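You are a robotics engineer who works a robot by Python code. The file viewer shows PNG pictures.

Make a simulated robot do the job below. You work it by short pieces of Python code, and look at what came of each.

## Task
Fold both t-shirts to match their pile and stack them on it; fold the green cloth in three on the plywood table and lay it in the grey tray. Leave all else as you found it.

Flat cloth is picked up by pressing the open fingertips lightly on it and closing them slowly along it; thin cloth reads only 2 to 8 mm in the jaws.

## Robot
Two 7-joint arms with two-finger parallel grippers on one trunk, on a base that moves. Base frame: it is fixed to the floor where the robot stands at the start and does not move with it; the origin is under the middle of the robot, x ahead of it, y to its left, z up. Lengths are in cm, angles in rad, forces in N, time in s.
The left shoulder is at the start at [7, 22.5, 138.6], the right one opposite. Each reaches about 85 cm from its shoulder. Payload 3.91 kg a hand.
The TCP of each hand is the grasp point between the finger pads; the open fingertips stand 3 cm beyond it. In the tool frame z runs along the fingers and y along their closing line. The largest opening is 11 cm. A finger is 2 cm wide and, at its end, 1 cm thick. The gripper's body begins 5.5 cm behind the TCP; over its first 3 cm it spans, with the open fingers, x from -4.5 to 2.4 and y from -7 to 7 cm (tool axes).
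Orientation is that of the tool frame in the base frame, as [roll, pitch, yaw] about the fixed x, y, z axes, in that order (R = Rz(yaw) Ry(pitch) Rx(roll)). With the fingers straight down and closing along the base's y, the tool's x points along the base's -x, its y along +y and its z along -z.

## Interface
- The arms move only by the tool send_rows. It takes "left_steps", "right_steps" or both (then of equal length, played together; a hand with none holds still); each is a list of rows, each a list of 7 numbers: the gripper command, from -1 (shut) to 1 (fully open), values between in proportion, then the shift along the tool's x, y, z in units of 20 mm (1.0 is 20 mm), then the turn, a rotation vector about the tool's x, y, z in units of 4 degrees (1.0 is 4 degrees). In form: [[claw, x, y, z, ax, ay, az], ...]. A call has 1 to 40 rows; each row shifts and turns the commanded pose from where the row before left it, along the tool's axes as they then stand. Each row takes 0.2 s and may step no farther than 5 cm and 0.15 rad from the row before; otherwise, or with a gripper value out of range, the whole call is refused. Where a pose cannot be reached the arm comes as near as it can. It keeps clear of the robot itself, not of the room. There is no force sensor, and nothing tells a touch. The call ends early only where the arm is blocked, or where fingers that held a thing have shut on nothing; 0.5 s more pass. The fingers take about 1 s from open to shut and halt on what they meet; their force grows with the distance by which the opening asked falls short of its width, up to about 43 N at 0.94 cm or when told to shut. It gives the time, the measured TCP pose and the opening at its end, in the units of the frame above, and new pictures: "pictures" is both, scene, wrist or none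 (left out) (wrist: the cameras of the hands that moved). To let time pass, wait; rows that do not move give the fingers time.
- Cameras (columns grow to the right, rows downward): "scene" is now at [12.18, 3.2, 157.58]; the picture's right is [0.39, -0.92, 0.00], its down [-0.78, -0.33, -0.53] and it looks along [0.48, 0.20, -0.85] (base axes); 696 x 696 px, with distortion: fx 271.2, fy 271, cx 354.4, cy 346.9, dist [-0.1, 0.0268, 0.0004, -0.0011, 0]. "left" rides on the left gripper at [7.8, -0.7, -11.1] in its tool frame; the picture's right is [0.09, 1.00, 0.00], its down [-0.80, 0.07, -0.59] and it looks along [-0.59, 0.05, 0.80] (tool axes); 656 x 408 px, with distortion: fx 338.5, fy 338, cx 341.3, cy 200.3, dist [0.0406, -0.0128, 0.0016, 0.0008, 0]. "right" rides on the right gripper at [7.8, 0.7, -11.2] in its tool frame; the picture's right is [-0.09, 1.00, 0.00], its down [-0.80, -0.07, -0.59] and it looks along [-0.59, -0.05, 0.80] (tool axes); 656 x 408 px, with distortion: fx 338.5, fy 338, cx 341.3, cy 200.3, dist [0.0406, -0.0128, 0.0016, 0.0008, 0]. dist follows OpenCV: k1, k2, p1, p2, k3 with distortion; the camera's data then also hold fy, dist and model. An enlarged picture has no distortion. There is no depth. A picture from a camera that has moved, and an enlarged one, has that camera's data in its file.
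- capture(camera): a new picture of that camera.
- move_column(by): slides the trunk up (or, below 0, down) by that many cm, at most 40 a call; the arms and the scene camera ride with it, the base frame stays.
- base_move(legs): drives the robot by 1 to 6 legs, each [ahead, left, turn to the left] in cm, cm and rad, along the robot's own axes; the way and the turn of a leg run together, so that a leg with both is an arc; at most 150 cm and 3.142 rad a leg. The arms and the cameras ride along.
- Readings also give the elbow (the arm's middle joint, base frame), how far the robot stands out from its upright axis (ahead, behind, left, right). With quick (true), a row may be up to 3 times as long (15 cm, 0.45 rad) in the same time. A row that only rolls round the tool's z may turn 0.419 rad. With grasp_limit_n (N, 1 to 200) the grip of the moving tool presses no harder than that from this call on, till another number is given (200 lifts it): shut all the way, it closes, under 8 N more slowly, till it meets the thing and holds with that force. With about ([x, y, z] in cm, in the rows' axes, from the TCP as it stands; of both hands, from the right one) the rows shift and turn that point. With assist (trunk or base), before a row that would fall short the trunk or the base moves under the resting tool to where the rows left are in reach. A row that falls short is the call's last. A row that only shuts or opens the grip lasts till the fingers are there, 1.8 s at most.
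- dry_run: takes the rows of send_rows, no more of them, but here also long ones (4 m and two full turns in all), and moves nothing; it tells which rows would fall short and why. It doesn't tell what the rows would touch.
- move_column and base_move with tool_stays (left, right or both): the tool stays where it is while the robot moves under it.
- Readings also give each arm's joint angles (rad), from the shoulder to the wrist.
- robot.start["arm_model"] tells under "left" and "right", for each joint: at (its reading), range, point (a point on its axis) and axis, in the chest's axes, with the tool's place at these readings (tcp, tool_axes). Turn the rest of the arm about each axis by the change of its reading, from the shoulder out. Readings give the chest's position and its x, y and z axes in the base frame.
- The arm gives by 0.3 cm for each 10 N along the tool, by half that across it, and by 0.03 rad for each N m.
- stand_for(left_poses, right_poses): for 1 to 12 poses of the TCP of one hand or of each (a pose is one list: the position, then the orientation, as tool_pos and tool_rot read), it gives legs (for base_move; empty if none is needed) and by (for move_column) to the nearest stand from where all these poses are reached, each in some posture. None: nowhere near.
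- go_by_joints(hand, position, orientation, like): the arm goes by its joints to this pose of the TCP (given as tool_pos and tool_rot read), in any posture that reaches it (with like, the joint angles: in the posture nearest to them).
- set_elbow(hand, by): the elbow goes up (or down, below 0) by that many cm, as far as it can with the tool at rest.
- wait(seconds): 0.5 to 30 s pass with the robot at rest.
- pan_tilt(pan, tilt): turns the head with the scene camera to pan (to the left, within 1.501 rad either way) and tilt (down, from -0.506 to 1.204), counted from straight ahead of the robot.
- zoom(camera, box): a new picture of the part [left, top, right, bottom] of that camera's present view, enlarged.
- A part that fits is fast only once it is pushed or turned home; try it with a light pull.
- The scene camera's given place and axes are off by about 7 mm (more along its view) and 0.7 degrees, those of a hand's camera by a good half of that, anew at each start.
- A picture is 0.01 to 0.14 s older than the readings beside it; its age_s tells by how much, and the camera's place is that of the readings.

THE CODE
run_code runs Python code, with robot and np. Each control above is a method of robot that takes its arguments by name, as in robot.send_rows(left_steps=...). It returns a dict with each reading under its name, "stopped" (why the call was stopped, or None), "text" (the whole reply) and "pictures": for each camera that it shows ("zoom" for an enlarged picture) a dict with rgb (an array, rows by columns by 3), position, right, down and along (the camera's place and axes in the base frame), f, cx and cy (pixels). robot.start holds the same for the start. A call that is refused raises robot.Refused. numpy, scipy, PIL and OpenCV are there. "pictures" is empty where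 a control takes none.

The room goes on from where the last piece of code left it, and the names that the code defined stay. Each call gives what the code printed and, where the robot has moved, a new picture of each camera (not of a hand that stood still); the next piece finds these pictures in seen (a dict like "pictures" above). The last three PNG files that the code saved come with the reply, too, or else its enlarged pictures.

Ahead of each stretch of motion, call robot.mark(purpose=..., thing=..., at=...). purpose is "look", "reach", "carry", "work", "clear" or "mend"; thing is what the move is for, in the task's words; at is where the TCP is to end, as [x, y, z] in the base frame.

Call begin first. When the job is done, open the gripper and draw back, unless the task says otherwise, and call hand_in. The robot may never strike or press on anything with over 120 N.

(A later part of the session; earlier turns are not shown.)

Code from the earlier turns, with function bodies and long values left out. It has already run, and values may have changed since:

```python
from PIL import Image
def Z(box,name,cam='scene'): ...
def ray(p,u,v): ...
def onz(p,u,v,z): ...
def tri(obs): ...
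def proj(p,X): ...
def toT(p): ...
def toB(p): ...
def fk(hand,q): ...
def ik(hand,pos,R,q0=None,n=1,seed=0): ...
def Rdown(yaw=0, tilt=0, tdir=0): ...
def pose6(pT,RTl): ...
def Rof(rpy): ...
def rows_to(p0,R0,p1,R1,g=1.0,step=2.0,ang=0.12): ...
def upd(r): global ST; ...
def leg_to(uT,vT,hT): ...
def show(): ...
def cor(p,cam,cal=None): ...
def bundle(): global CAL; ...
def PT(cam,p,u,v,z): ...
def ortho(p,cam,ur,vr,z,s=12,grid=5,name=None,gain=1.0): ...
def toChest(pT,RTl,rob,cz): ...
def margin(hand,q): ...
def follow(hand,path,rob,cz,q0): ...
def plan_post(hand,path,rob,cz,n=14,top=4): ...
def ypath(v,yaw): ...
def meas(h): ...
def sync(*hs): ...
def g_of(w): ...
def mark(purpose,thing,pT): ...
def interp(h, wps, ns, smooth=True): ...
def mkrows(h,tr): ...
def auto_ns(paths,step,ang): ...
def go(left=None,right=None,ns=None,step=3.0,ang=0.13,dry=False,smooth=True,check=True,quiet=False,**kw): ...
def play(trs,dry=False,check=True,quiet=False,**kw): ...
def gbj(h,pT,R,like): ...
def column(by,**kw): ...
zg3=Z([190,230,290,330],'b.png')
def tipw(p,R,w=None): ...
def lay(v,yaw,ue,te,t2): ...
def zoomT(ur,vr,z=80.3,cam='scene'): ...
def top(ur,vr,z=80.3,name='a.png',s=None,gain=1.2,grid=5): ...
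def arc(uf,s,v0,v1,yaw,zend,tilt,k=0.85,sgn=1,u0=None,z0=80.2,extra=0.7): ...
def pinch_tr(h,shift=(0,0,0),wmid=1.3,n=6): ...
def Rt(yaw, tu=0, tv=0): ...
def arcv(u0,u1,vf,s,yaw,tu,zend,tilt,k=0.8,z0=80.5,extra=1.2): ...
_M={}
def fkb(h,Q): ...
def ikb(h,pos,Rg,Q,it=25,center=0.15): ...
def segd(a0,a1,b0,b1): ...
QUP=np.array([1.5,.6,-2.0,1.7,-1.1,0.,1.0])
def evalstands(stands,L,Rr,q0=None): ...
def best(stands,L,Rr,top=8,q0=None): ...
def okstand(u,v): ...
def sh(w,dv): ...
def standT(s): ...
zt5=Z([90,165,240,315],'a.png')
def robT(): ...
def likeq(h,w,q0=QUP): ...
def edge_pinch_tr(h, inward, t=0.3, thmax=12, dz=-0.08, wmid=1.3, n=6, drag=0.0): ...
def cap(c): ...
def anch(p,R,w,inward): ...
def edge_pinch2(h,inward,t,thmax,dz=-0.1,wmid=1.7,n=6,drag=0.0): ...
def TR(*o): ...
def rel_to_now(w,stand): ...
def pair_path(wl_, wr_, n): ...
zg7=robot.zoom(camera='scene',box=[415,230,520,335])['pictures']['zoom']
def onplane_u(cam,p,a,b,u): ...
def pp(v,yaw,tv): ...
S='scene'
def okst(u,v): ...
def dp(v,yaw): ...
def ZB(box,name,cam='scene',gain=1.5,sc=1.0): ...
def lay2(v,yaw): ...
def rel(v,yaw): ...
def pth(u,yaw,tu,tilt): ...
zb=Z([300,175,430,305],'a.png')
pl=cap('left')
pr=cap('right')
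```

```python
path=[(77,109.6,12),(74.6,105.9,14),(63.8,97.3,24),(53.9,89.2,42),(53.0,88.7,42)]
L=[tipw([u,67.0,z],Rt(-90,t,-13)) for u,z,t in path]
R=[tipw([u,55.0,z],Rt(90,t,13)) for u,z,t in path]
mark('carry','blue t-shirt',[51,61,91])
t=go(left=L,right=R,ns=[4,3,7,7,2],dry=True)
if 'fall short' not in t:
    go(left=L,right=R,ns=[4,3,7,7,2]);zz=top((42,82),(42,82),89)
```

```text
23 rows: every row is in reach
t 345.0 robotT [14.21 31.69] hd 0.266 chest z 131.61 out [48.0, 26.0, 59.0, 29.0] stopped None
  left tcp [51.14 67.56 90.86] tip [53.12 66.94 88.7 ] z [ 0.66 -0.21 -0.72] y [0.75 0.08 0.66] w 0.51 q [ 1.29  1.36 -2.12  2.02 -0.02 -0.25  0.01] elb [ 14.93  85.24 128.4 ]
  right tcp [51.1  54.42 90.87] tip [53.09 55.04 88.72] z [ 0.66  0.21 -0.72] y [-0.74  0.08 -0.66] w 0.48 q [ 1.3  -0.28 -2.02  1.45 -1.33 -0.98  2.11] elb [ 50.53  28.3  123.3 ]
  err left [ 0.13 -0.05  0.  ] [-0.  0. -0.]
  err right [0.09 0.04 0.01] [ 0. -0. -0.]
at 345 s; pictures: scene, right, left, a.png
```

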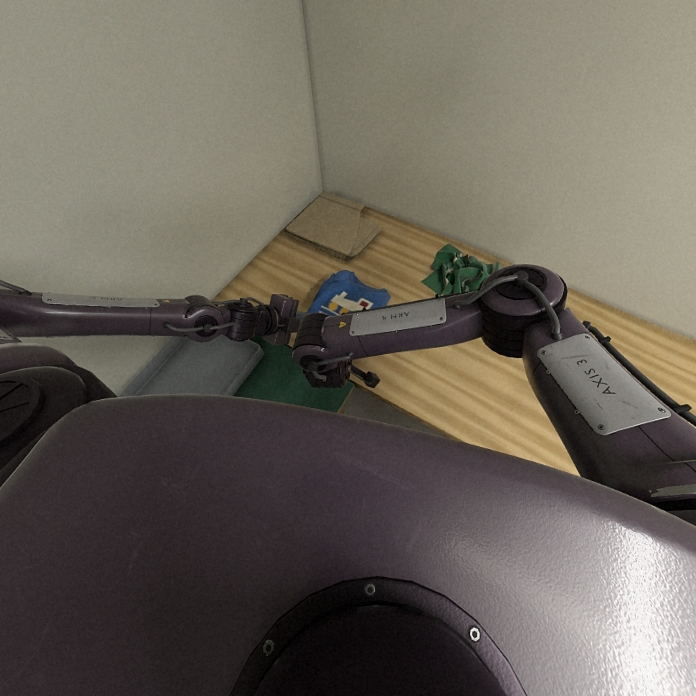

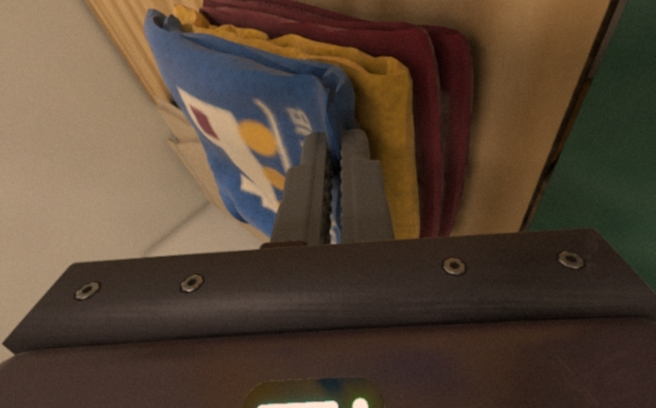

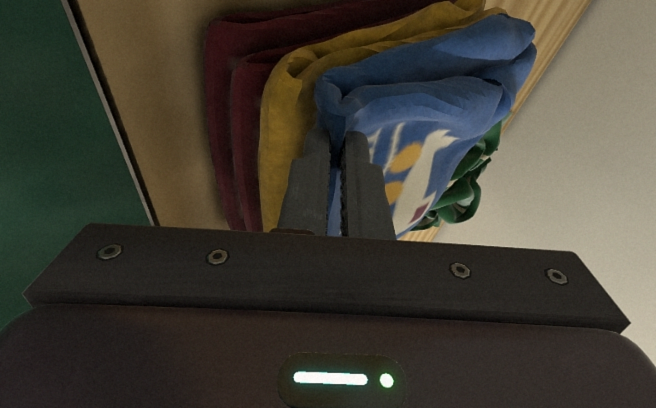

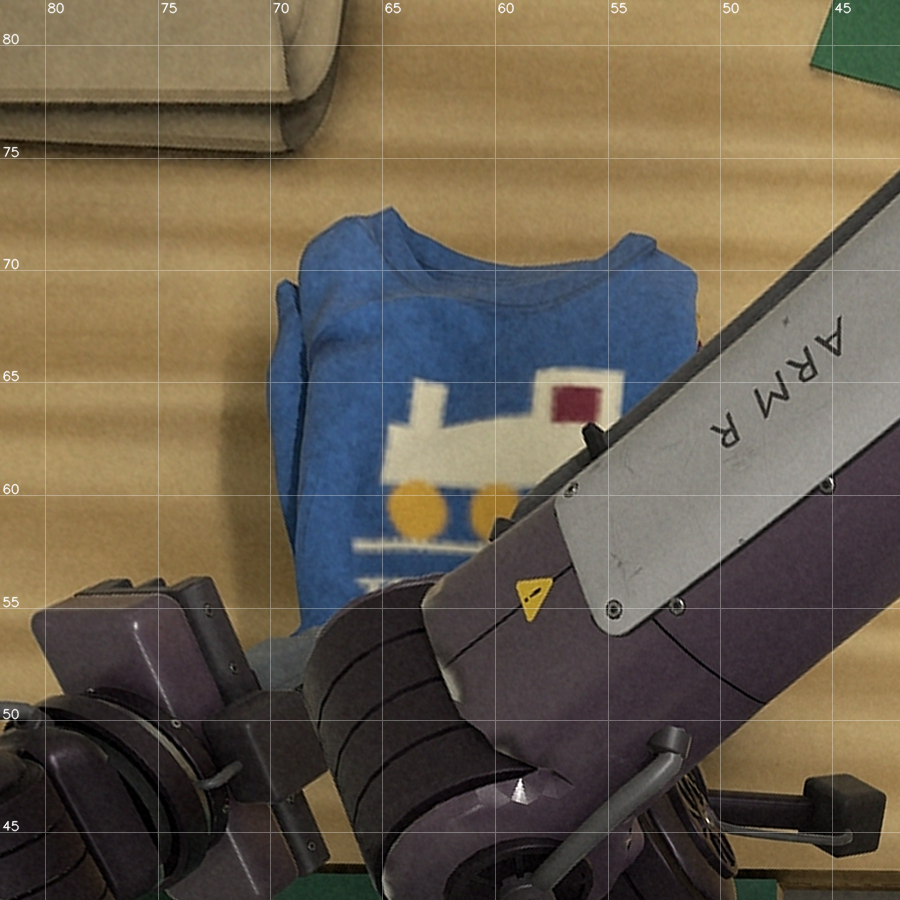

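```python
mark('clear','blue t-shirt',[42,61,108])
def rel(h,v,yaw,tv,vend):
    R0=Rt(yaw,42,tv)
    return [tipw([52.85,v,88.75],R0,2.2),tipw([52.6,v,88.8],R0,2.4),tipw([49.4,v,90.2],R0,2.4),tipw([46,vend,104],Rt(yaw,25,tv*0.6),3)]
L=rel('left',67,-90,-13,71);R=rel('right',55,90,13,42)
t=go(left=L,right=R,ns=[3,2,3,7],dry=True)
if 'fall short' not in t:
    go(left=L,right=R,ns=[3,2,3,7]);zz=top((42,82),(42,82),89)
```

```text
15 rows: right hand would fall short: row 12, 13, 14, 15 (row 12: the arm would meet the robot's body; short by 0.8 cm and 0.017 rad; another posture of the arm reaches the last pose; with assist the robot looks for a place from which the rows are in reach)
at 345 s; pictures: scene
```

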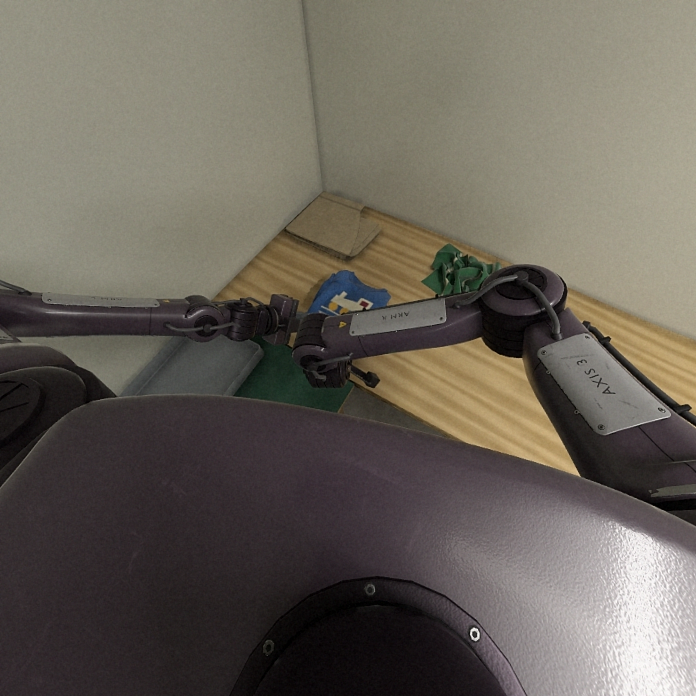

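```python
def rel(h,v,yaw,tv,vm,end):
    R0=Rt(yaw,42,tv)
    return [tipw([52.85,v,88.75],R0,2.2),tipw([52.6,v,88.8],R0,2.4),tipw([49.4,v,90.2],R0,2.4),tipw([49.8,vm,96],Rt(yaw,36,tv),3),tipw(end,Rt(yaw,20,tv*0.3),3)]
L=rel('left',67,-90,-13,68,[54,76,105]);R=rel('right',55,90,13,52,[60,30,105])
t=go(left=L,right=R,ns=[3,2,3,3,8],dry=True)
if 'fall short' not in t:
    go(left=L,right=R,ns=[3,2,3,3,8]);zz=top((42,82),(42,82),89)
```

```text
19 rows: right hand would fall short: row 12, 13, 14, 15, 16, 17, 18, 19 (row 12: the arm would meet the robot's body; short by 0.6 cm and 0.017 rad; another posture of the arm reaches the last pose; with assist the robot looks for a place from which the rows are in reach)
at 347 s; pictures: scene
```

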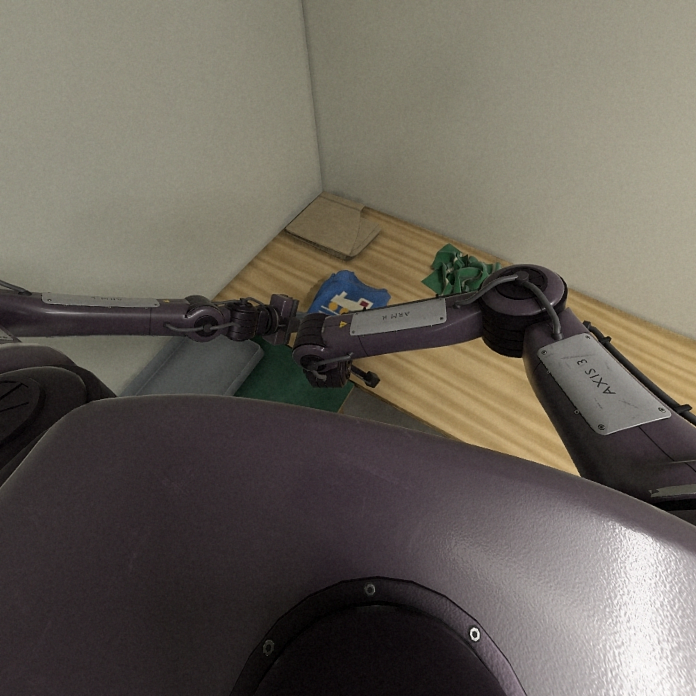

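```python
def rel(v,yaw,tv,mid,tm,end):
    R0=Rt(yaw,42,tv)
    return [tipw([52.85,v,88.75],R0,2.2),tipw([52.6,v,88.8],R0,2.4),tipw([49.6,v,90.2],R0,2.4),tipw(mid,Rt(yaw,tm,tv*0.7),3),tipw(end,Rt(yaw,10,0),3)]
L=rel(67,-90,-13,[50,69,96],30,[54,76,105])
for mid,tm,end in [([50.5,50,95],25,[62,30,103]),([51,47,94],20,[62,28,100]),([51,50,96],15,[64,30,102])]:
    R=rel(55,90,13,mid,tm,end)
    t=go(left=L,right=R,ns=[3,2,3,5,8],dry=True)
    if 'fall short' not in t:
        go(left=L,right=R,ns=[3,2,3,5,8]);zz=top((42,82),(42,82),89);break
```

```text
21 rows: right hand would fall short: row 13, 14, 15, 16, 17, 18, 19, 20, 21 (row 13: the arm would meet the robot's body; short by 1.6 cm and 0.052 rad; another posture of the arm reaches the last pose; with assist the robot looks for a place from which the rows are in reach)
21 rows: right hand would fall short: row 13, 14, 15, 16, 17, 18, 19, 20, 21 (row 13: the arm would meet the robot's body; short by 2.3 cm and 0.07 rad; another posture of the arm reaches the last pose; with assist the robot looks for a place from which the rows are in reach)
21 rows: right hand would fall short: row 12, 13, 14, 15, 16, 17, 18, 19, 20, 21 (row 12: the arm would meet the robot's body; short by 1.7 cm and 0.07 rad; another posture of the arm reaches the last pose; with assist the robot looks for a place from which the rows are in reach)
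at 348 s; pictures: scene
```

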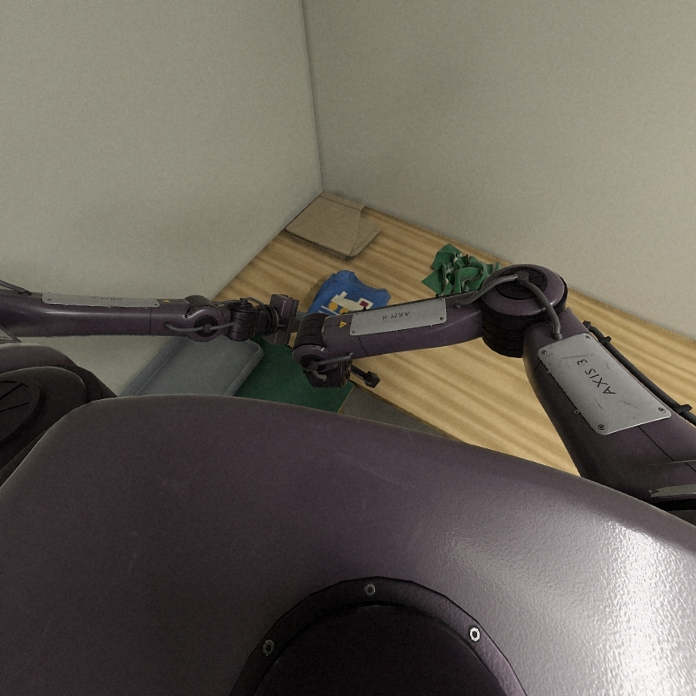

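```python
def rel(v,yaw,tv,mid,m2,end):
    R0=Rt(yaw,42,tv)
    return [tipw([52.85,v,88.75],R0,2.2),tipw([52.6,v,88.8],R0,2.4),tipw([49.6,v,90.2],R0,2.4),tipw(mid,Rt(yaw,40,tv),3),tipw(m2,Rt(yaw,30,tv*.6),3),tipw(end,Rt(yaw,15,0),3)]
L=rel(67,-90,-13,[50.2,67.5,94.5],[52,71,100],[54,76,105])
for mid,m2,end in [([50.5,54.5,94.5],[58,49,99],[66,30,102]),([51.5,55,95],[61,53,100],[68,32,102])]:
    R=rel(55,90,13,mid,m2,end)
    t=go(left=L,right=R,ns=[3,2,3,2,4,7],dry=True)
    if 'fall short' not in t:
        go(left=L,right=R,ns=[3,2,3,2,4,7]);zz=top((42,82),(42,82),89);break
```

```text
21 rows: right hand would fall short: row 13, 14, 15, 16, 17, 18, 19, 20, 21 (row 13: the arm would meet the robot's body; short by 2.4 cm and 0.035 rad; another posture of the arm reaches the last pose; with assist the robot looks for a place from which the rows are in reach)
21 rows: right hand would fall short: row 13, 14, 15, 16, 17, 18, 19, 20, 21 (row 13: the arm would meet the robot's body; short by 1.3 cm and 0.017 rad; another posture of the arm reaches the last pose; with assist the robot looks for a place from which the rows are in reach)
at 348 s; pictures: scene
```

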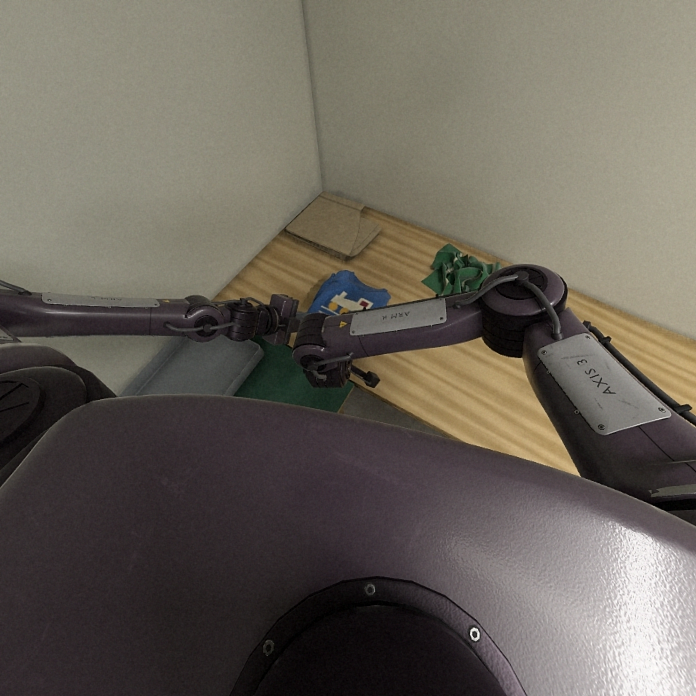

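```python
def rel(v,yaw,tv,mid,m2,end,tvs):
    R0=Rt(yaw,42,tv)
    return [tipw([52.85,v,88.75],R0,2.2),tipw([52.6,v,88.8],R0,2.4),tipw([49.6,v,90.2],R0,2.4),tipw(mid,Rt(yaw,38,tvs[0]),3),tipw(m2,Rt(yaw,25,tvs[1]),3),tipw(end,Rt(yaw,12,tvs[2]),3)]
L=rel(67,-90,-13,[50.2,67.5,94.5],[52,71,100],[54,76,105],(-13,-10,-5))
for mid,m2,end,tvs in [([50.5,54.5,94.5],[57,49,99],[66,30,101],(16,22,15)),([51.5,55,95],[61,53,100],[68,32,102],(18,25,20))]:
    R=rel(55,90,13,mid,m2,end,tvs)
    t=go(left=L,right=R,ns=[3,2,3,2,4,7],dry=True)
    if 'fall short' not in t:
        go(left=L,right=R,ns=[3,2,3,2,4,7]);zz=top((42,82),(42,82),89);break
```

```text
21 rows: every row is in reach
t 364.5 robotT [14.21 31.69] hd 0.266 chest z 131.64 out [54.0, 26.0, 57.0, 29.0] stopped None
  left tcp [ 53.55  76.21 107.9 ] tip [ 54.18  75.95 104.98] z [ 0.21 -0.09 -0.97] y [0.98 0.01 0.21] w 3.01 q [ 1.79  1.22 -1.76  1.82 -1.33  0.09  0.35] elb [ 19.7   84.98 133.9 ]
  right tcp [ 65.56  29.18 103.8 ] tip [ 66.17  29.98 100.97] z [ 0.21  0.27 -0.94] y [-0.98  0.03 -0.21] w 2.98 q [ 0.14 -0.15 -0.05  2.06  0.15 -1.92 -1.4 ] elb [ 31.48  17.73 102.6 ]
  err left [ 0.17 -0.05 -0.02] [-0. -0.  0.]
  err right [ 0.18 -0.05 -0.03] [ 0.01 -0.    0.  ]
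at 365 s; pictures: scene, right, left, a.png
```

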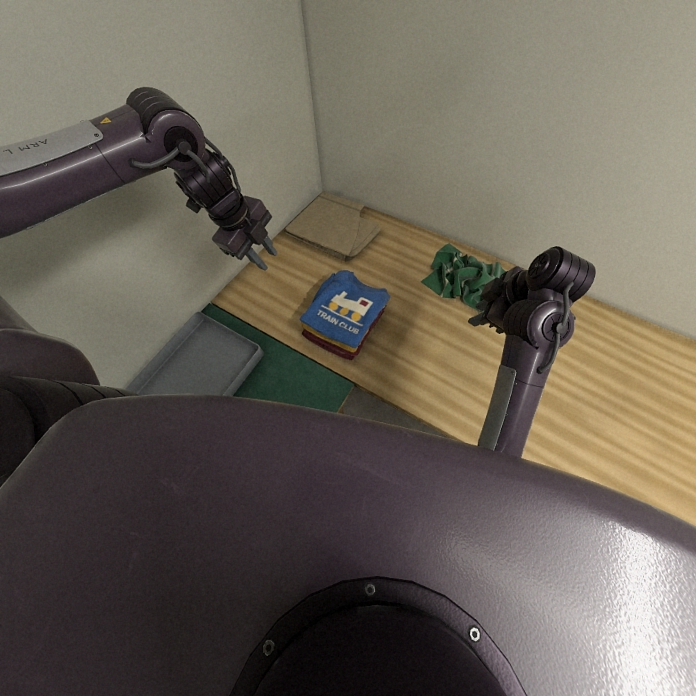

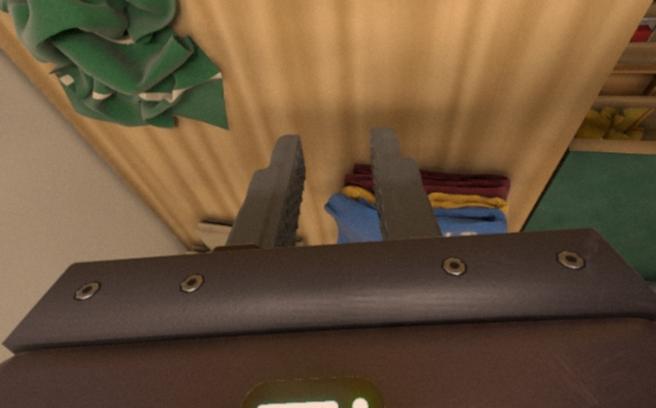

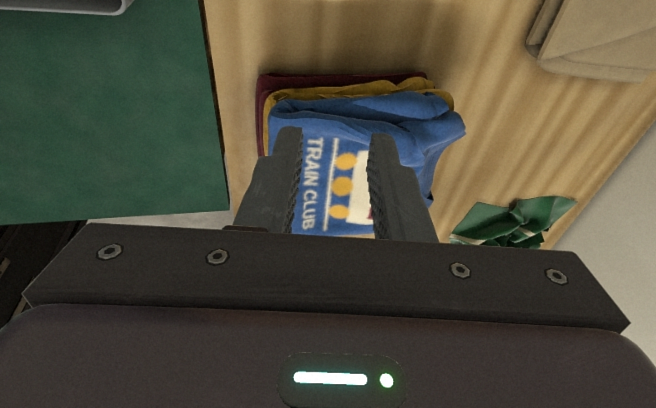

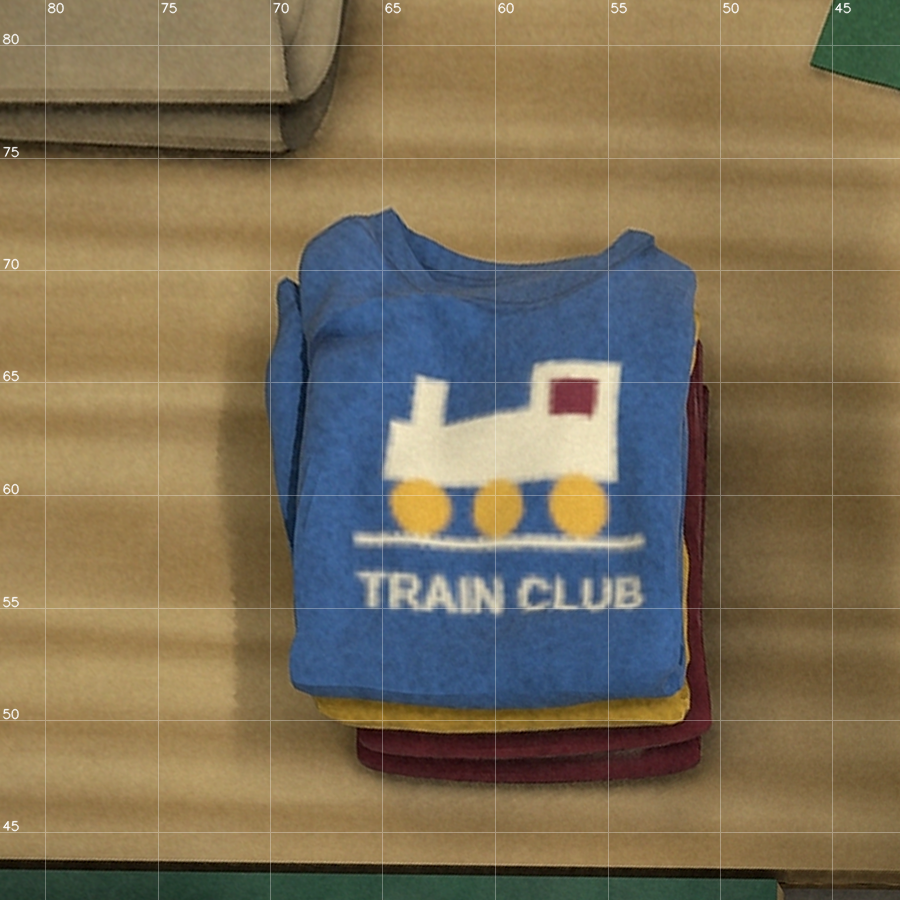

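```python
zg=ZB([410,230,520,340],'a.png','scene',1.5,1.4) if False else Z([410,230,520,340],'a.png')
ztr=Z([120,285,290,455],'b.png')
pl=cap('left');pr=cap('right')
zr=Z([0,0,260,162],'c.png','right')
```

```text
at 365 s; pictures: a.png, b.png, c.png
```

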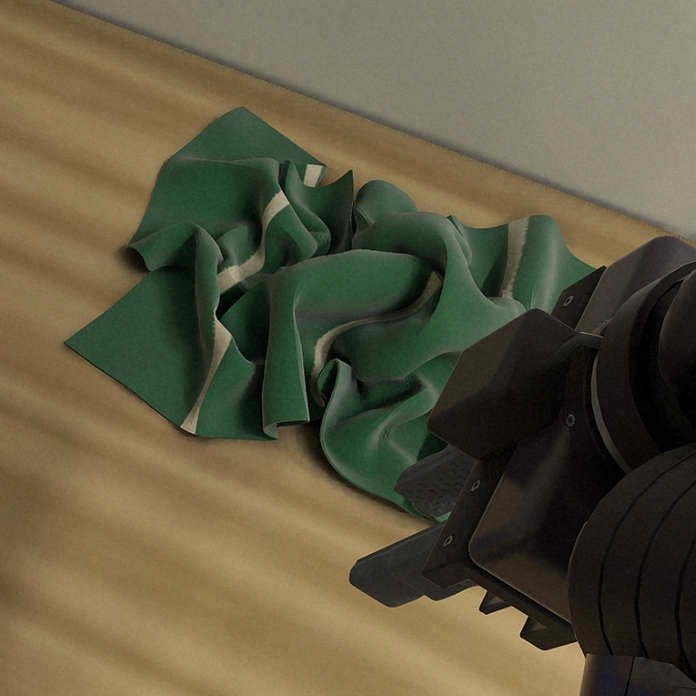

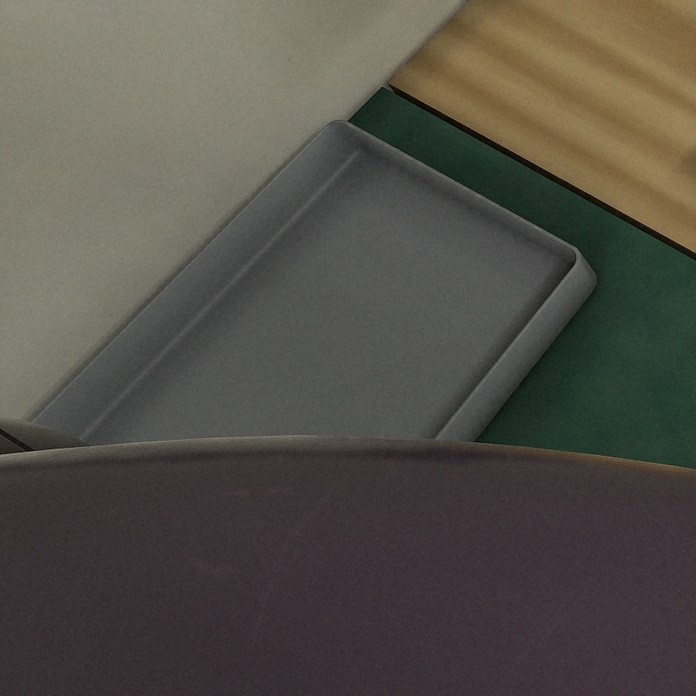

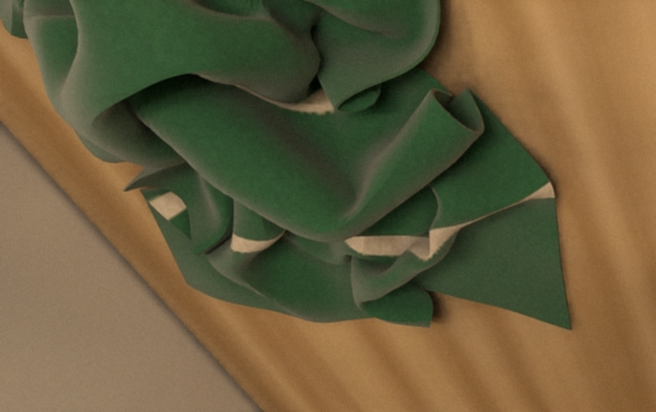

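```python
print('back',TR((S,zt5,478,116),(S,ztr,335,118)))
print('front',TR((S,zt5,603,260),(S,ztr,582,250)))
for z in (76,77,78,79,80): print(z,PT(S,ztr,597,282,z).round(1),PT(S,ztr,385,87,z).round(1),PT(S,ztr,480,440,z).round(1))
print([PT(S,zt5,a,b,83).round(1) for a,b in ((72,298),(478,116),(603,260),(172,472))])
Image.fromarray(zt5['rgb']).save('b.png')
for n,(a,b) in {'NL':(64,343),'FL':(243,106),'stripeN':(187,430),'stripeF':(318,166)}.items(): print(n,PT(S,zg,a,b,80.2).round(1))
for n,(a,b) in {'NL':(571,329),'stripeN':(552,190)}.items(): print(n,PT('right',zr,a,b,80.2).round(1))
print(TR((S,zg,64,343),('right',zr,571,329)))
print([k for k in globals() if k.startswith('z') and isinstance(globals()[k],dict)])
```

```text
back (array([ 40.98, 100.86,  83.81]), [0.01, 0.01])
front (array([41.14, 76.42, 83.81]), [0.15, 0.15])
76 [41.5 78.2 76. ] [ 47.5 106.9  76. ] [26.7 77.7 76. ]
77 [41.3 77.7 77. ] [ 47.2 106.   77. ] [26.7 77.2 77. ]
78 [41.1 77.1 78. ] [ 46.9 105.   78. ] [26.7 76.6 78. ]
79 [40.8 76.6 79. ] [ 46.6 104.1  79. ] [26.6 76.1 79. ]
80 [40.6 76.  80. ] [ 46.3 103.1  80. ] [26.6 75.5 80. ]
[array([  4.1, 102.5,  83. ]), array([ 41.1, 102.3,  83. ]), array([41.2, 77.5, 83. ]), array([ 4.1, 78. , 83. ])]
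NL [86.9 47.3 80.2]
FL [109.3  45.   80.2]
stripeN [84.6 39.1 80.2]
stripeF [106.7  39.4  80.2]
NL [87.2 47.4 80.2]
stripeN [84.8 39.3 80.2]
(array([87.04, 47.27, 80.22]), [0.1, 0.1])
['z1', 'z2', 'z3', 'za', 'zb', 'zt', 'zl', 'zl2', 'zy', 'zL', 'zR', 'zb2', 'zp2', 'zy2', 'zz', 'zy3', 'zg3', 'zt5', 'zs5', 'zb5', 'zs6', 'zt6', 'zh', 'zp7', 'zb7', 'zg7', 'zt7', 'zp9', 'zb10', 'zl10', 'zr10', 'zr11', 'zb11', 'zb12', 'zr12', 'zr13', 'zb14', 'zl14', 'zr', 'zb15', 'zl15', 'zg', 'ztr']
at 365 s; pictures: b.png
```

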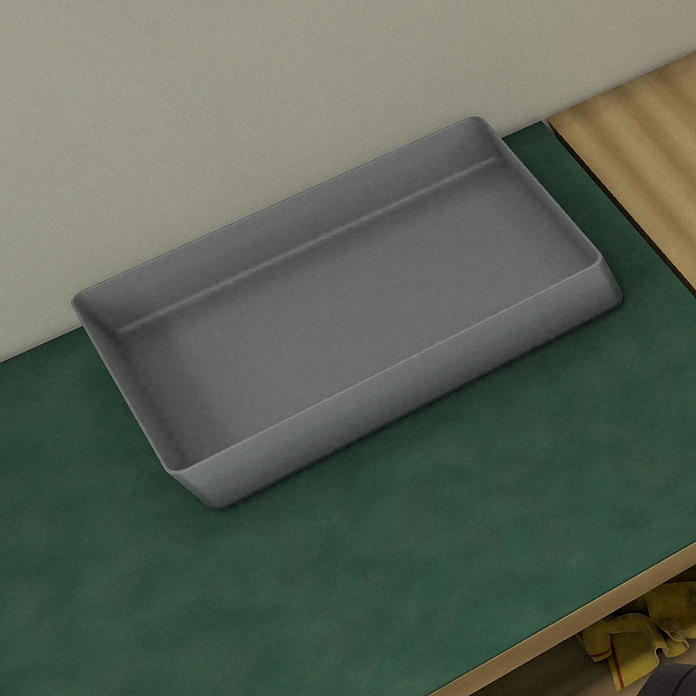

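```python
print('tray foot',TR((S,zt5,621,302),(S,ztr,597,282)))
print('tray floor back',TR((S,zt5,500,158),(S,ztr,360,151)))
ortho(zg7,'scene',(78,113),(12,52),80.2,s=22,name='a.png',gain=1.4)
ortho(zg3,'scene',(78,113),(12,52),80.2,s=22,name='b.png',gain=1.4)
```

```text
tray foot (array([40.57, 75.98, 80.02]), [0.04, 0.04])
tray floor back (array([ 40.59, 100.29,  80.15]), [0.1, 0.1])
at 365 s; pictures: a.png, b.png
```

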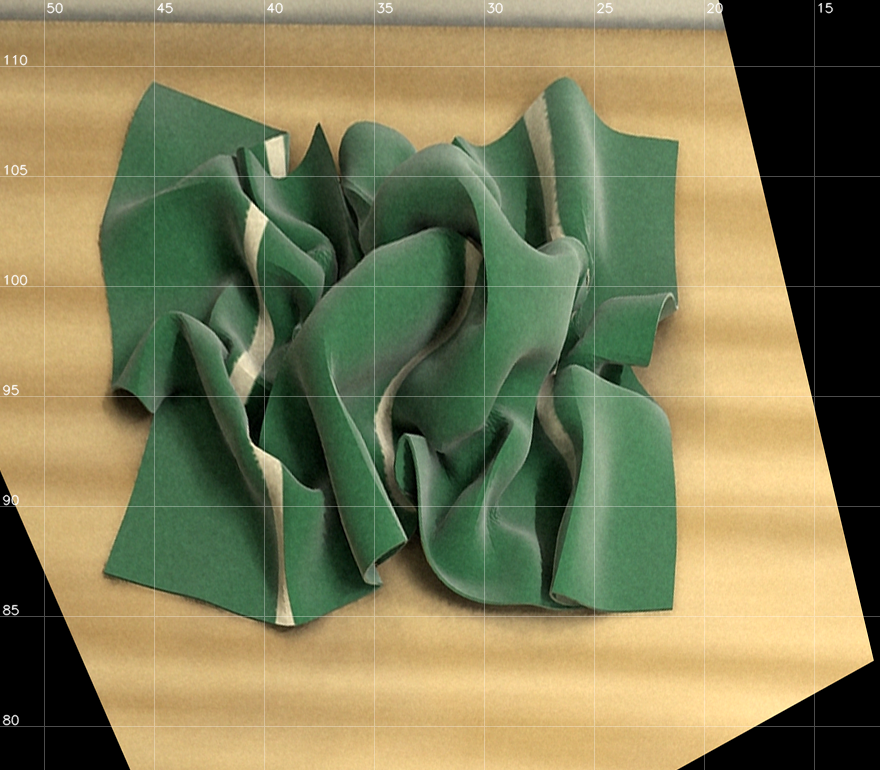

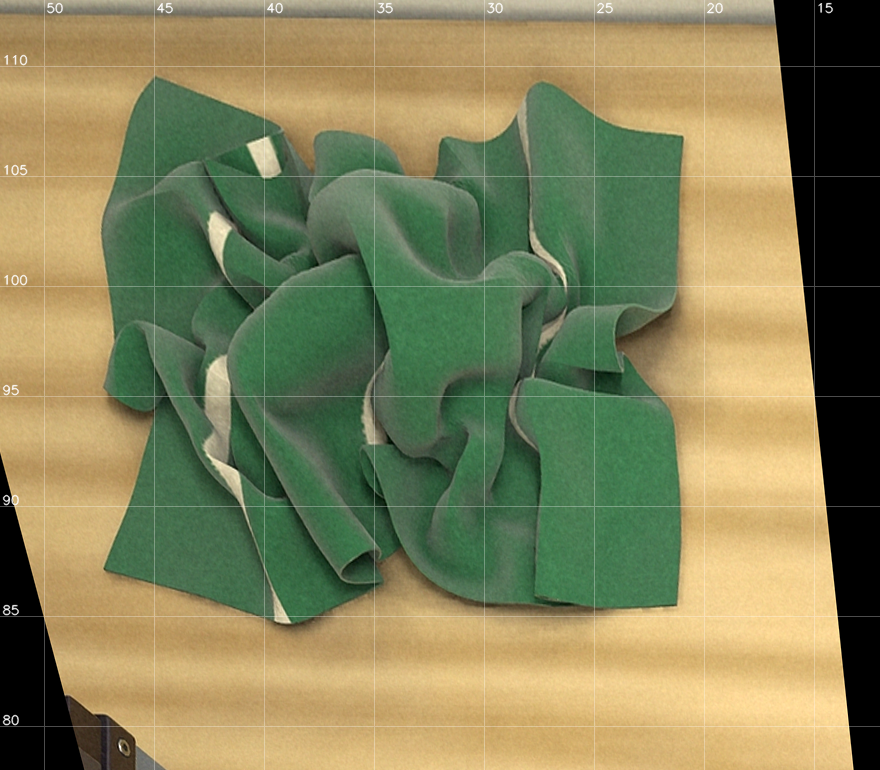

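```python
print(QUP)
for tl,tr_ in ((25,10),(25,18)):
    GL=anch([104.9,23.6,80.5],Rt(180,tl,1.5),4,[0,1,0]);GR=anch([87.2,23.6,80.3],Rt(0,tr_,1.5),4,[0,1,0])
    up=lambda w,d:(w[0]+np.array(d,float),w[1],None)
    Lp=[up(GL,[-3,0,10]),GL,up(GL,[-8,-5,20])];Rp=[up(GR,[-3,0,10]),GR,up(GR,[-14,-5,20])]
    st=[(u,v,hd,cz) for u in (27,30.5) for v in (14,18,22,25) for hd in (-40,-30,-20,-10) for cz in (131.6,125,118) if okst(u,v)]
    print(tl,tr_);res=best(st,Lp,Rp,top=10)
```

```text
[ 1.5  0.6 -2.   1.7 -1.1  0.   1. ]
25 10
(30.5, 25, -10, 118) err 0.00 mar 0.01 arms 5.4 body 19.0 [ 1.8   0.07 -2.14  0.95 -1.06  0.1  -0.44] [ 1.83  0.01 -1.9   1.33 -1.22  0.18  2.74]
(30.5, 22, -10, 125) err 0.45 mar 0.01 arms 4.6 body 19.8 [ 1.67  0.15 -2.13  0.98 -0.97 -0.01 -0.48] [ 1.61 -0.08 -1.85  1.17 -1.23  0.    2.67]
(30.5, 22, -10, 118) err 0.59 mar 0.01 arms 6.1 body 19.3 [ 1.82  0.17 -2.14  1.05 -1.05  0.07 -0.45] [ 1.81 -0.08 -1.89  1.25 -1.24  0.19  2.75]
(30.5, 25, -20, 118) err 0.84 mar 0.01 arms 8.5 body 18.6 [ 1.86  0.39 -2.15  1.23 -1.08 -0.   -0.36] [ 1.8  -0.26 -1.88  1.07 -1.23  0.24  2.6 ]
(30.5, 18, -10, 125) err 1.04 mar 0.01 arms 5.8 body 17.8 [ 1.69  0.27 -2.13  1.09 -0.95 -0.04 -0.51] [ 1.59 -0.21 -1.83  1.03 -1.25  0.    2.66]
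(30.5, 18, -10, 118) err 1.16 mar 0.01 arms 6.5 body 19.3 [ 1.84  0.29 -2.13  1.16 -1.03  0.04 -0.49] [ 1.8  -0.21 -1.87  1.12 -1.26  0.2   2.75]
(27, 22, -10, 118) err 0.91 mar 0.01 arms 1.4 body 19.6 [ 1.75  0.07 -2.15  0.78 -1.04  0.16 -0.58] [ 1.79 -0.16 -1.92  1.03 -1.23  0.25  2.63]
(30.5, 25, -10, 125) err 1.50 mar 0.01 arms 3.2 body 18.8 [ 1.65  0.05 -2.13  0.87 -0.99  0.02 -0.47] [ 1.62  0.01 -1.86  1.25 -1.21  0.    2.65]
(30.5, 25, -20, 125) err 5.74 mar 0.01 arms 9.2 body 17.7 [ 1.71  0.37 -2.14  1.16 -1.   -0.09 -0.38] [ 1.58 -0.26 -1.83  0.98 -1.23  0.04  2.49]
(27, 18, -10, 118) err 5.66 mar 0.01 arms 6.1 body 18.7 [ 1.78  0.2  -2.15  0.92 -1.02  0.12 -0.59] [ 1.77 -0.3  -1.92  0.88 -1.26  0.27  2.62]
25 18
(30.5, 22, -20, 125) err 0.00 mar 0.01 arms 11.2 body 17.2 [ 1.72  0.47 -2.14  1.24 -0.99 -0.12 -0.41] [ 1.5  -0.25 -1.73  1.09 -1.22 -0.24  2.54]
(30.5, 25, -20, 118) err 0.00 mar 0.04 arms 10.9 body 18.3 [ 1.86  0.39 -2.15  1.23 -1.08 -0.   -0.36] [ 1.75 -0.16 -1.79  1.26 -1.22 -0.02  2.66]
(30.5, 22, -20, 118) err 0.02 mar 0.01 arms 11.1 body 17.3 [ 1.88  0.48 -2.15  1.3  -1.08 -0.03 -0.39] [ 1.73 -0.25 -1.78  1.17 -1.24 -0.02  2.66]
(30.5, 25, -20, 125) err 0.00 mar 0.07 arms 10.8 body 18.7 [ 1.71  0.37 -2.14  1.16 -1.   -0.09 -0.38] [ 1.53 -0.16 -1.75  1.17 -1.2  -0.22  2.54]
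(30.5, 25, -20, 131.6) err 0.00 mar 0.03 arms 9.7 body 15.7 [ 1.56  0.33 -2.14  1.05 -0.9  -0.14 -0.42] [ 1.32 -0.16 -1.7   1.06 -1.13 -0.38  2.38]
(27, 25, -20, 118) err 0.00 mar 0.02 arms 8.7 body 18.5 [ 1.81  0.32 -2.15  1.02 -1.07  0.06 -0.47] [ 1.71 -0.24 -1.79  1.03 -1.22  0.01  2.52]
(27, 18, -10, 118) err 0.84 mar 0.01 arms 5.9 body 19.5 [ 1.78  0.2  -2.15  0.92 -1.02  0.12 -0.59] [ 1.72 -0.19 -1.8   1.08 -1.25 -0.02  2.69]
(27, 22, -10, 118) err 0.91 mar 0.01 arms 3.7 body 19.8 [ 1.75  0.07 -2.15  0.78 -1.04  0.16 -0.58] [ 1.74 -0.06 -1.82  1.21 -1.23 -0.02  2.69]
(30.5, 25, -10, 118) err 1.36 mar 0.01 arms 7.7 body 18.1 [ 1.8   0.07 -2.14  0.95 -1.06  0.1  -0.44] [ 1.77  0.09 -1.82  1.47 -1.23 -0.06  2.79]
(30.5, 18, -10, 131.6) err 1.39 mar 0.01 arms 5.3 body 16.6 [ 1.54  0.23 -2.14  0.97 -0.86 -0.09 -0.56] [ 1.32 -0.13 -1.69  1.08 -1.18 -0.43  2.54]
at 365 s; pictures: none, as the robot has not moved
```

```python
mark('reach','green cloth',[103.5,21.6,83])
r=upd(robot.base_move(legs=[leg_to(30.3,24.6,np.radians(-21))]));sync();show()
zg8=top((78,113),(10,50),80.2,gain=1.4)
```

```text
t 367.8 robotT [30.38 24.38] hd -0.376 chest z 131.54 out [54.0, 26.0, 57.0, 28.0] stopped None
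  left tcp [ 88.56  36.81 107.86] tip [ 88.91  36.22 104.94] z [ 0.12 -0.19 -0.97] y [ 0.79 -0.58  0.21] w 3.01 q [ 1.79  1.22 -1.76  1.82 -1.33  0.09  0.35] elb [ 66.62  63.95 133.8 ]
  right tcp [ 70.16  -8.09 103.75] tip [ 71.13  -7.82 100.92] z [ 0.32  0.09 -0.94] y [-0.77  0.61 -0.21] w 2.98 q [ 0.14 -0.13 -0.07  2.06  0.2  -1.92 -1.42] elb [ 35.79   2.38 102.4 ]
at 368 s; pictures: scene, right, left, a.png
```

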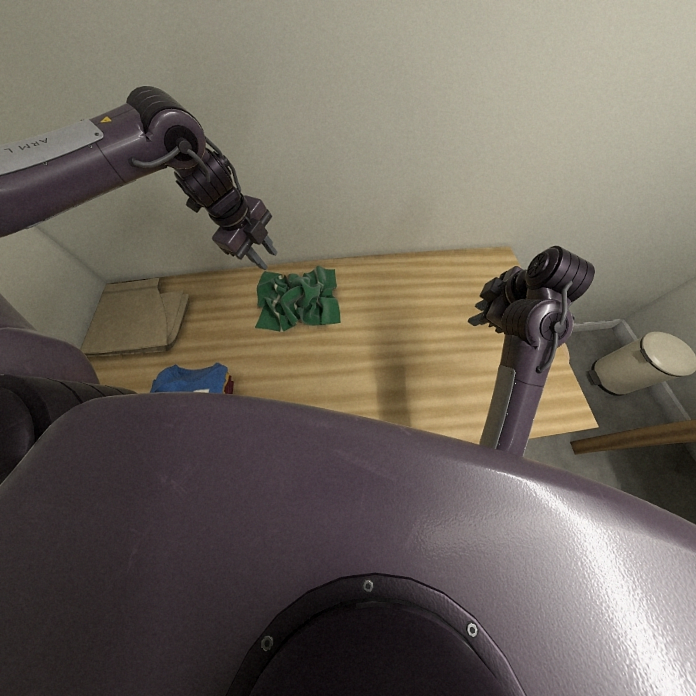

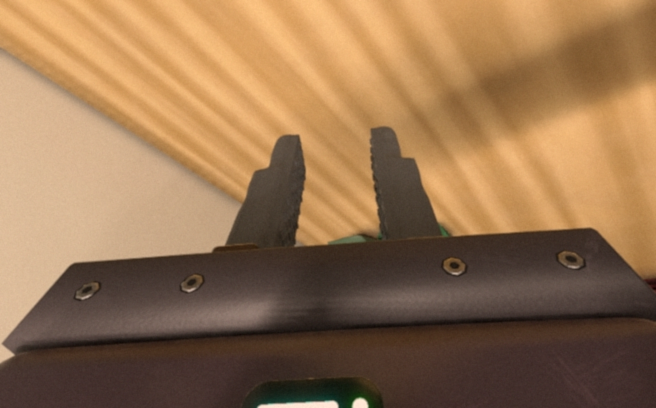

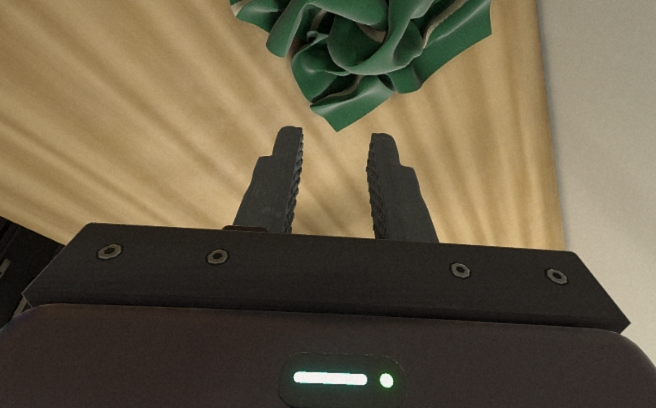

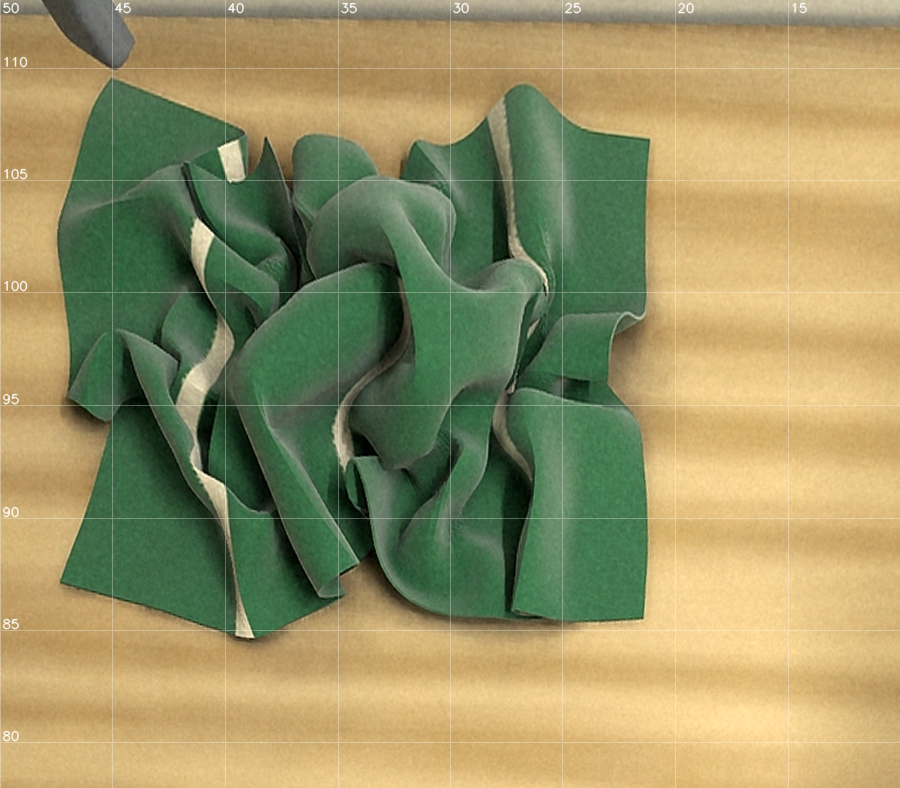

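```python
RL=Rt(180,26,1.5);RR_=Rt(0,20,1.5)
GL=anch([105.2,23.6,80.5],RL,4,[0,1,0]);GR=anch([87.4,23.7,80.4],RR_,4,[0,1,0])
up=lambda w,d,ww=None:(w[0]+np.array(d,float),w[1],w[2] if ww is None else ww)
Lp=[up(GL,[-4,1,11]),up(GL,[0,0,3.5]),GL];Rp=[up(GR,[-4,-4,11]),up(GR,[0,0,3.5]),GR]
t=go(left=Lp,right=Rp,dry=True)
t=go(left=Lp,dry=True);t=go(right=Rp,dry=True)
```

```text
17 rows: right hand would fall short: row 8, 9, 10, 11, 12, 13, 14, 15, 16, 17 (row 8: the arm would meet the robot's body; short by 0.8 cm and 0.035 rad; the last pose is in reach with the trunk moved by -5.0 cm; with assist the robot looks for a place from which the rows are in reach)
14 rows: every row is in reach
17 rows: right hand would fall short: row 8, 9, 10, 11, 12, 13, 14, 15, 16, 17 (row 8: the arm would meet the robot's body; short by 0.8 cm and 0.035 rad; the last pose is in reach with the trunk moved by -5.0 cm; with assist the robot looks for a place from which the rows are in reach)
at 368 s; pictures: scene
```

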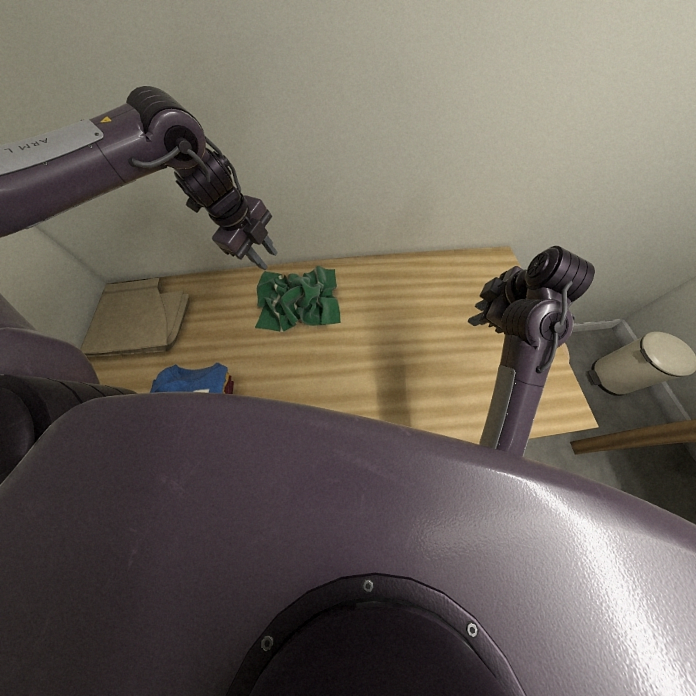

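```python
u0,v0,h0=robT()
Lq=[up(GL,[-3,0,10]),GL,up(GL,[-8,-5,20])];Rq=[up(GR,[-3,0,10]),GR,up(GR,[-14,-5,20])]
res=best([(u0,v0,np.degrees(h0),cz) for cz in (131.5,128,125,122,119)],Lq,Rq)
print(_M['right']['lo'],_M['right']['hi'])
```

```text
(np.float64(30.38410568520071), np.float64(24.376363996924436), np.float64(-21.543213096918954), 125) err 0.00 mar 0.07 arms 11.8 body 18.0 [ 1.72  0.44 -2.14  1.21 -0.99 -0.13 -0.38] [ 1.5  -0.2  -1.72  1.14 -1.2  -0.28  2.51]
(np.float64(30.38410568520071), np.float64(24.376363996924436), np.float64(-21.543213096918954), 122) err 0.00 mar 0.05 arms 11.8 body 18.5 [ 1.78  0.45 -2.14  1.24 -1.03 -0.1  -0.37] [ 1.59 -0.2  -1.74  1.18 -1.21 -0.19  2.57]
(np.float64(30.38410568520071), np.float64(24.376363996924436), np.float64(-21.543213096918954), 128) err 0.00 mar 0.04 arms 11.8 body 16.8 [ 1.65  0.42 -2.14  1.17 -0.95 -0.16 -0.4 ] [ 1.4  -0.2  -1.7   1.09 -1.17 -0.36  2.43]
(np.float64(30.38410568520071), np.float64(24.376363996924436), np.float64(-21.543213096918954), 119) err 0.00 mar 0.05 arms 11.8 body 17.8 [ 1.85  0.45 -2.15  1.27 -1.07 -0.06 -0.36] [ 1.69 -0.2  -1.76  1.22 -1.22 -0.1   2.62]
(np.float64(30.38410568520071), np.float64(24.376363996924436), np.float64(-21.543213096918954), 131.5) err 1.12 mar 0.01 arms 12.1 body 15.0 [ 1.57  0.4  -2.14  1.1  -0.89 -0.18 -0.42] [ 1.29 -0.2  -1.68  1.03 -1.12 -0.44  2.34]
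[-1.15 -0.4  -2.57  0.03 -1.47 -2.01 -3.  ] [2.97 2.57 2.57 2.51 1.47 2.01 3.  ]
at 368 s; pictures: none, as the robot has not moved
```

```python
column(-6.5)
HR=up(GR,[-4,-5,14])
q=likeq('right',HR,[1.5,-0.2,-1.72,1.14,-1.2,-0.28,2.51])
r=gbj('right',HR[0],HR[1],q);show();sync()
Lp=[up(GL,[-4,1,11]),up(GL,[0,0,3.5]),GL];Rp=[up(GR,[-2,-2,9]),up(GR,[0,0,3.5]),GR]
t=go(left=Lp,right=Rp,dry=True)
```

```text
ik [0.] [ 1.68 -0.04 -1.81  1.37 -1.16 -0.13  2.61]
t 374.1 robotT [30.4  24.38] hd -0.376 chest z 124.95 out [54.0, 26.0, 57.0, 28.0] stopped None
  left tcp [ 88.57  36.8  101.41] tip [88.92 36.22 98.49] z [ 0.12 -0.19 -0.97] y [ 0.79 -0.57  0.21] w 3.01 q [ 1.76  1.22 -1.72  1.82 -1.35  0.08  0.35] elb [ 66.62  63.95 127.  ]
  right tcp [82.43 16.61 97.17] tip [83.44 16.69 94.35] z [ 0.34  0.03 -0.94] y [-0.    1.    0.03] w 2.98 q [ 1.65 -0.02 -1.75  1.39 -1.2  -0.18  2.6 ] elb [ 57.49  -7.67 127.  ]
14 rows: every row is in reach
at 374 s; pictures: scene, right, left
```

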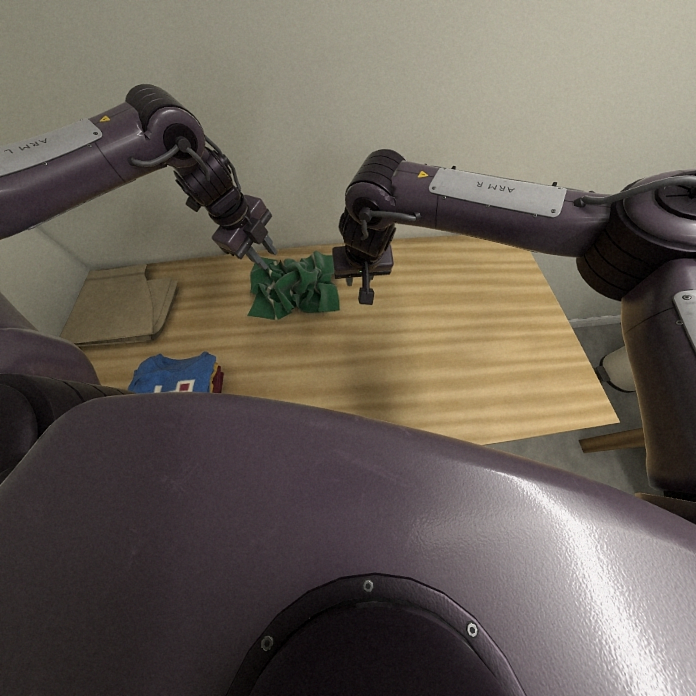

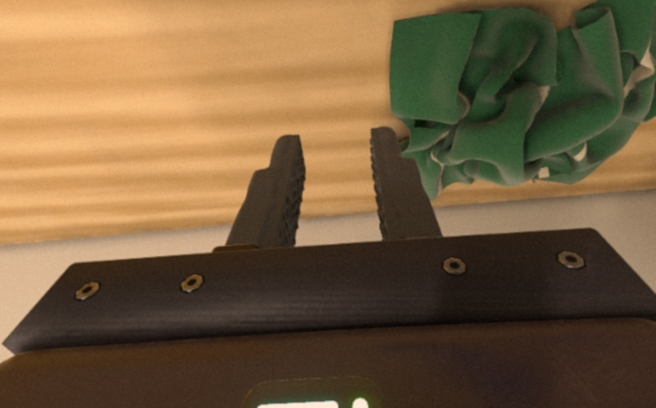

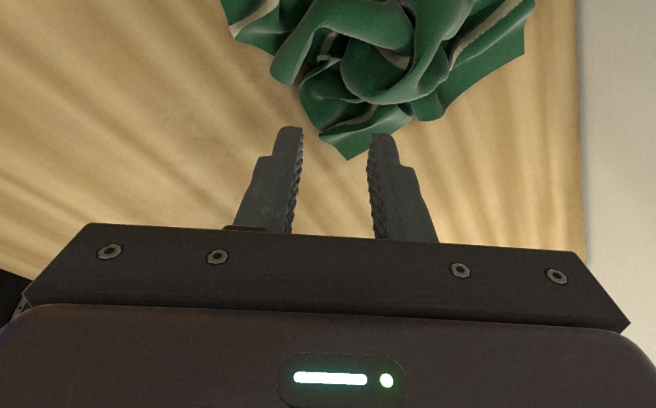

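```python
Lp=[up(GL,[-4,1,11]),up(GL,[0,0,2.5])];Rp=[up(GR,[-1.5,-1.5,8]),up(GR,[0,0,2.5])]
go(left=Lp,right=Rp)
pl=cap('left');pr=cap('right')
ortho(pl,'left',(97,112),(14,32),80.15,s=45,name='a.png',gain=1.2,grid=1)
ortho(pr,'right',(80,95),(14,32),80.15,s=45,name='b.png',gain=1.2,grid=1)
```

```text
t 377.3 robotT [30.4  24.38] hd -0.376 chest z 124.99 out [73.0, 26.0, 39.0, 29.0] stopped None
  left tcp [103.9   21.54  85.63] tip [105.21  21.6   82.93] z [ 0.44  0.02 -0.9 ] y [ 0.   -1.   -0.02] w 4.12 q [ 1.53  0.35 -2.13  0.95 -0.87 -0.12 -0.49] elb [ 75.21  40.42 122.8 ]
  right tcp [86.33 21.72 85.71] tip [87.35 21.79 82.89] z [ 0.34  0.02 -0.94] y [-0.    1.    0.02] w 3.89 q [ 1.4  -0.31 -1.88  0.89 -1.02 -0.22  2.4 ] elb [ 58.33   1.08 119.5 ]
  err left [ 0.    0.01 -0.01] [-0.  0. -0.]
  err right [-0.05  0.1   0.04] [-0.  0. -0.]
at 377 s; pictures: scene, right, left, a.png, b.png
```

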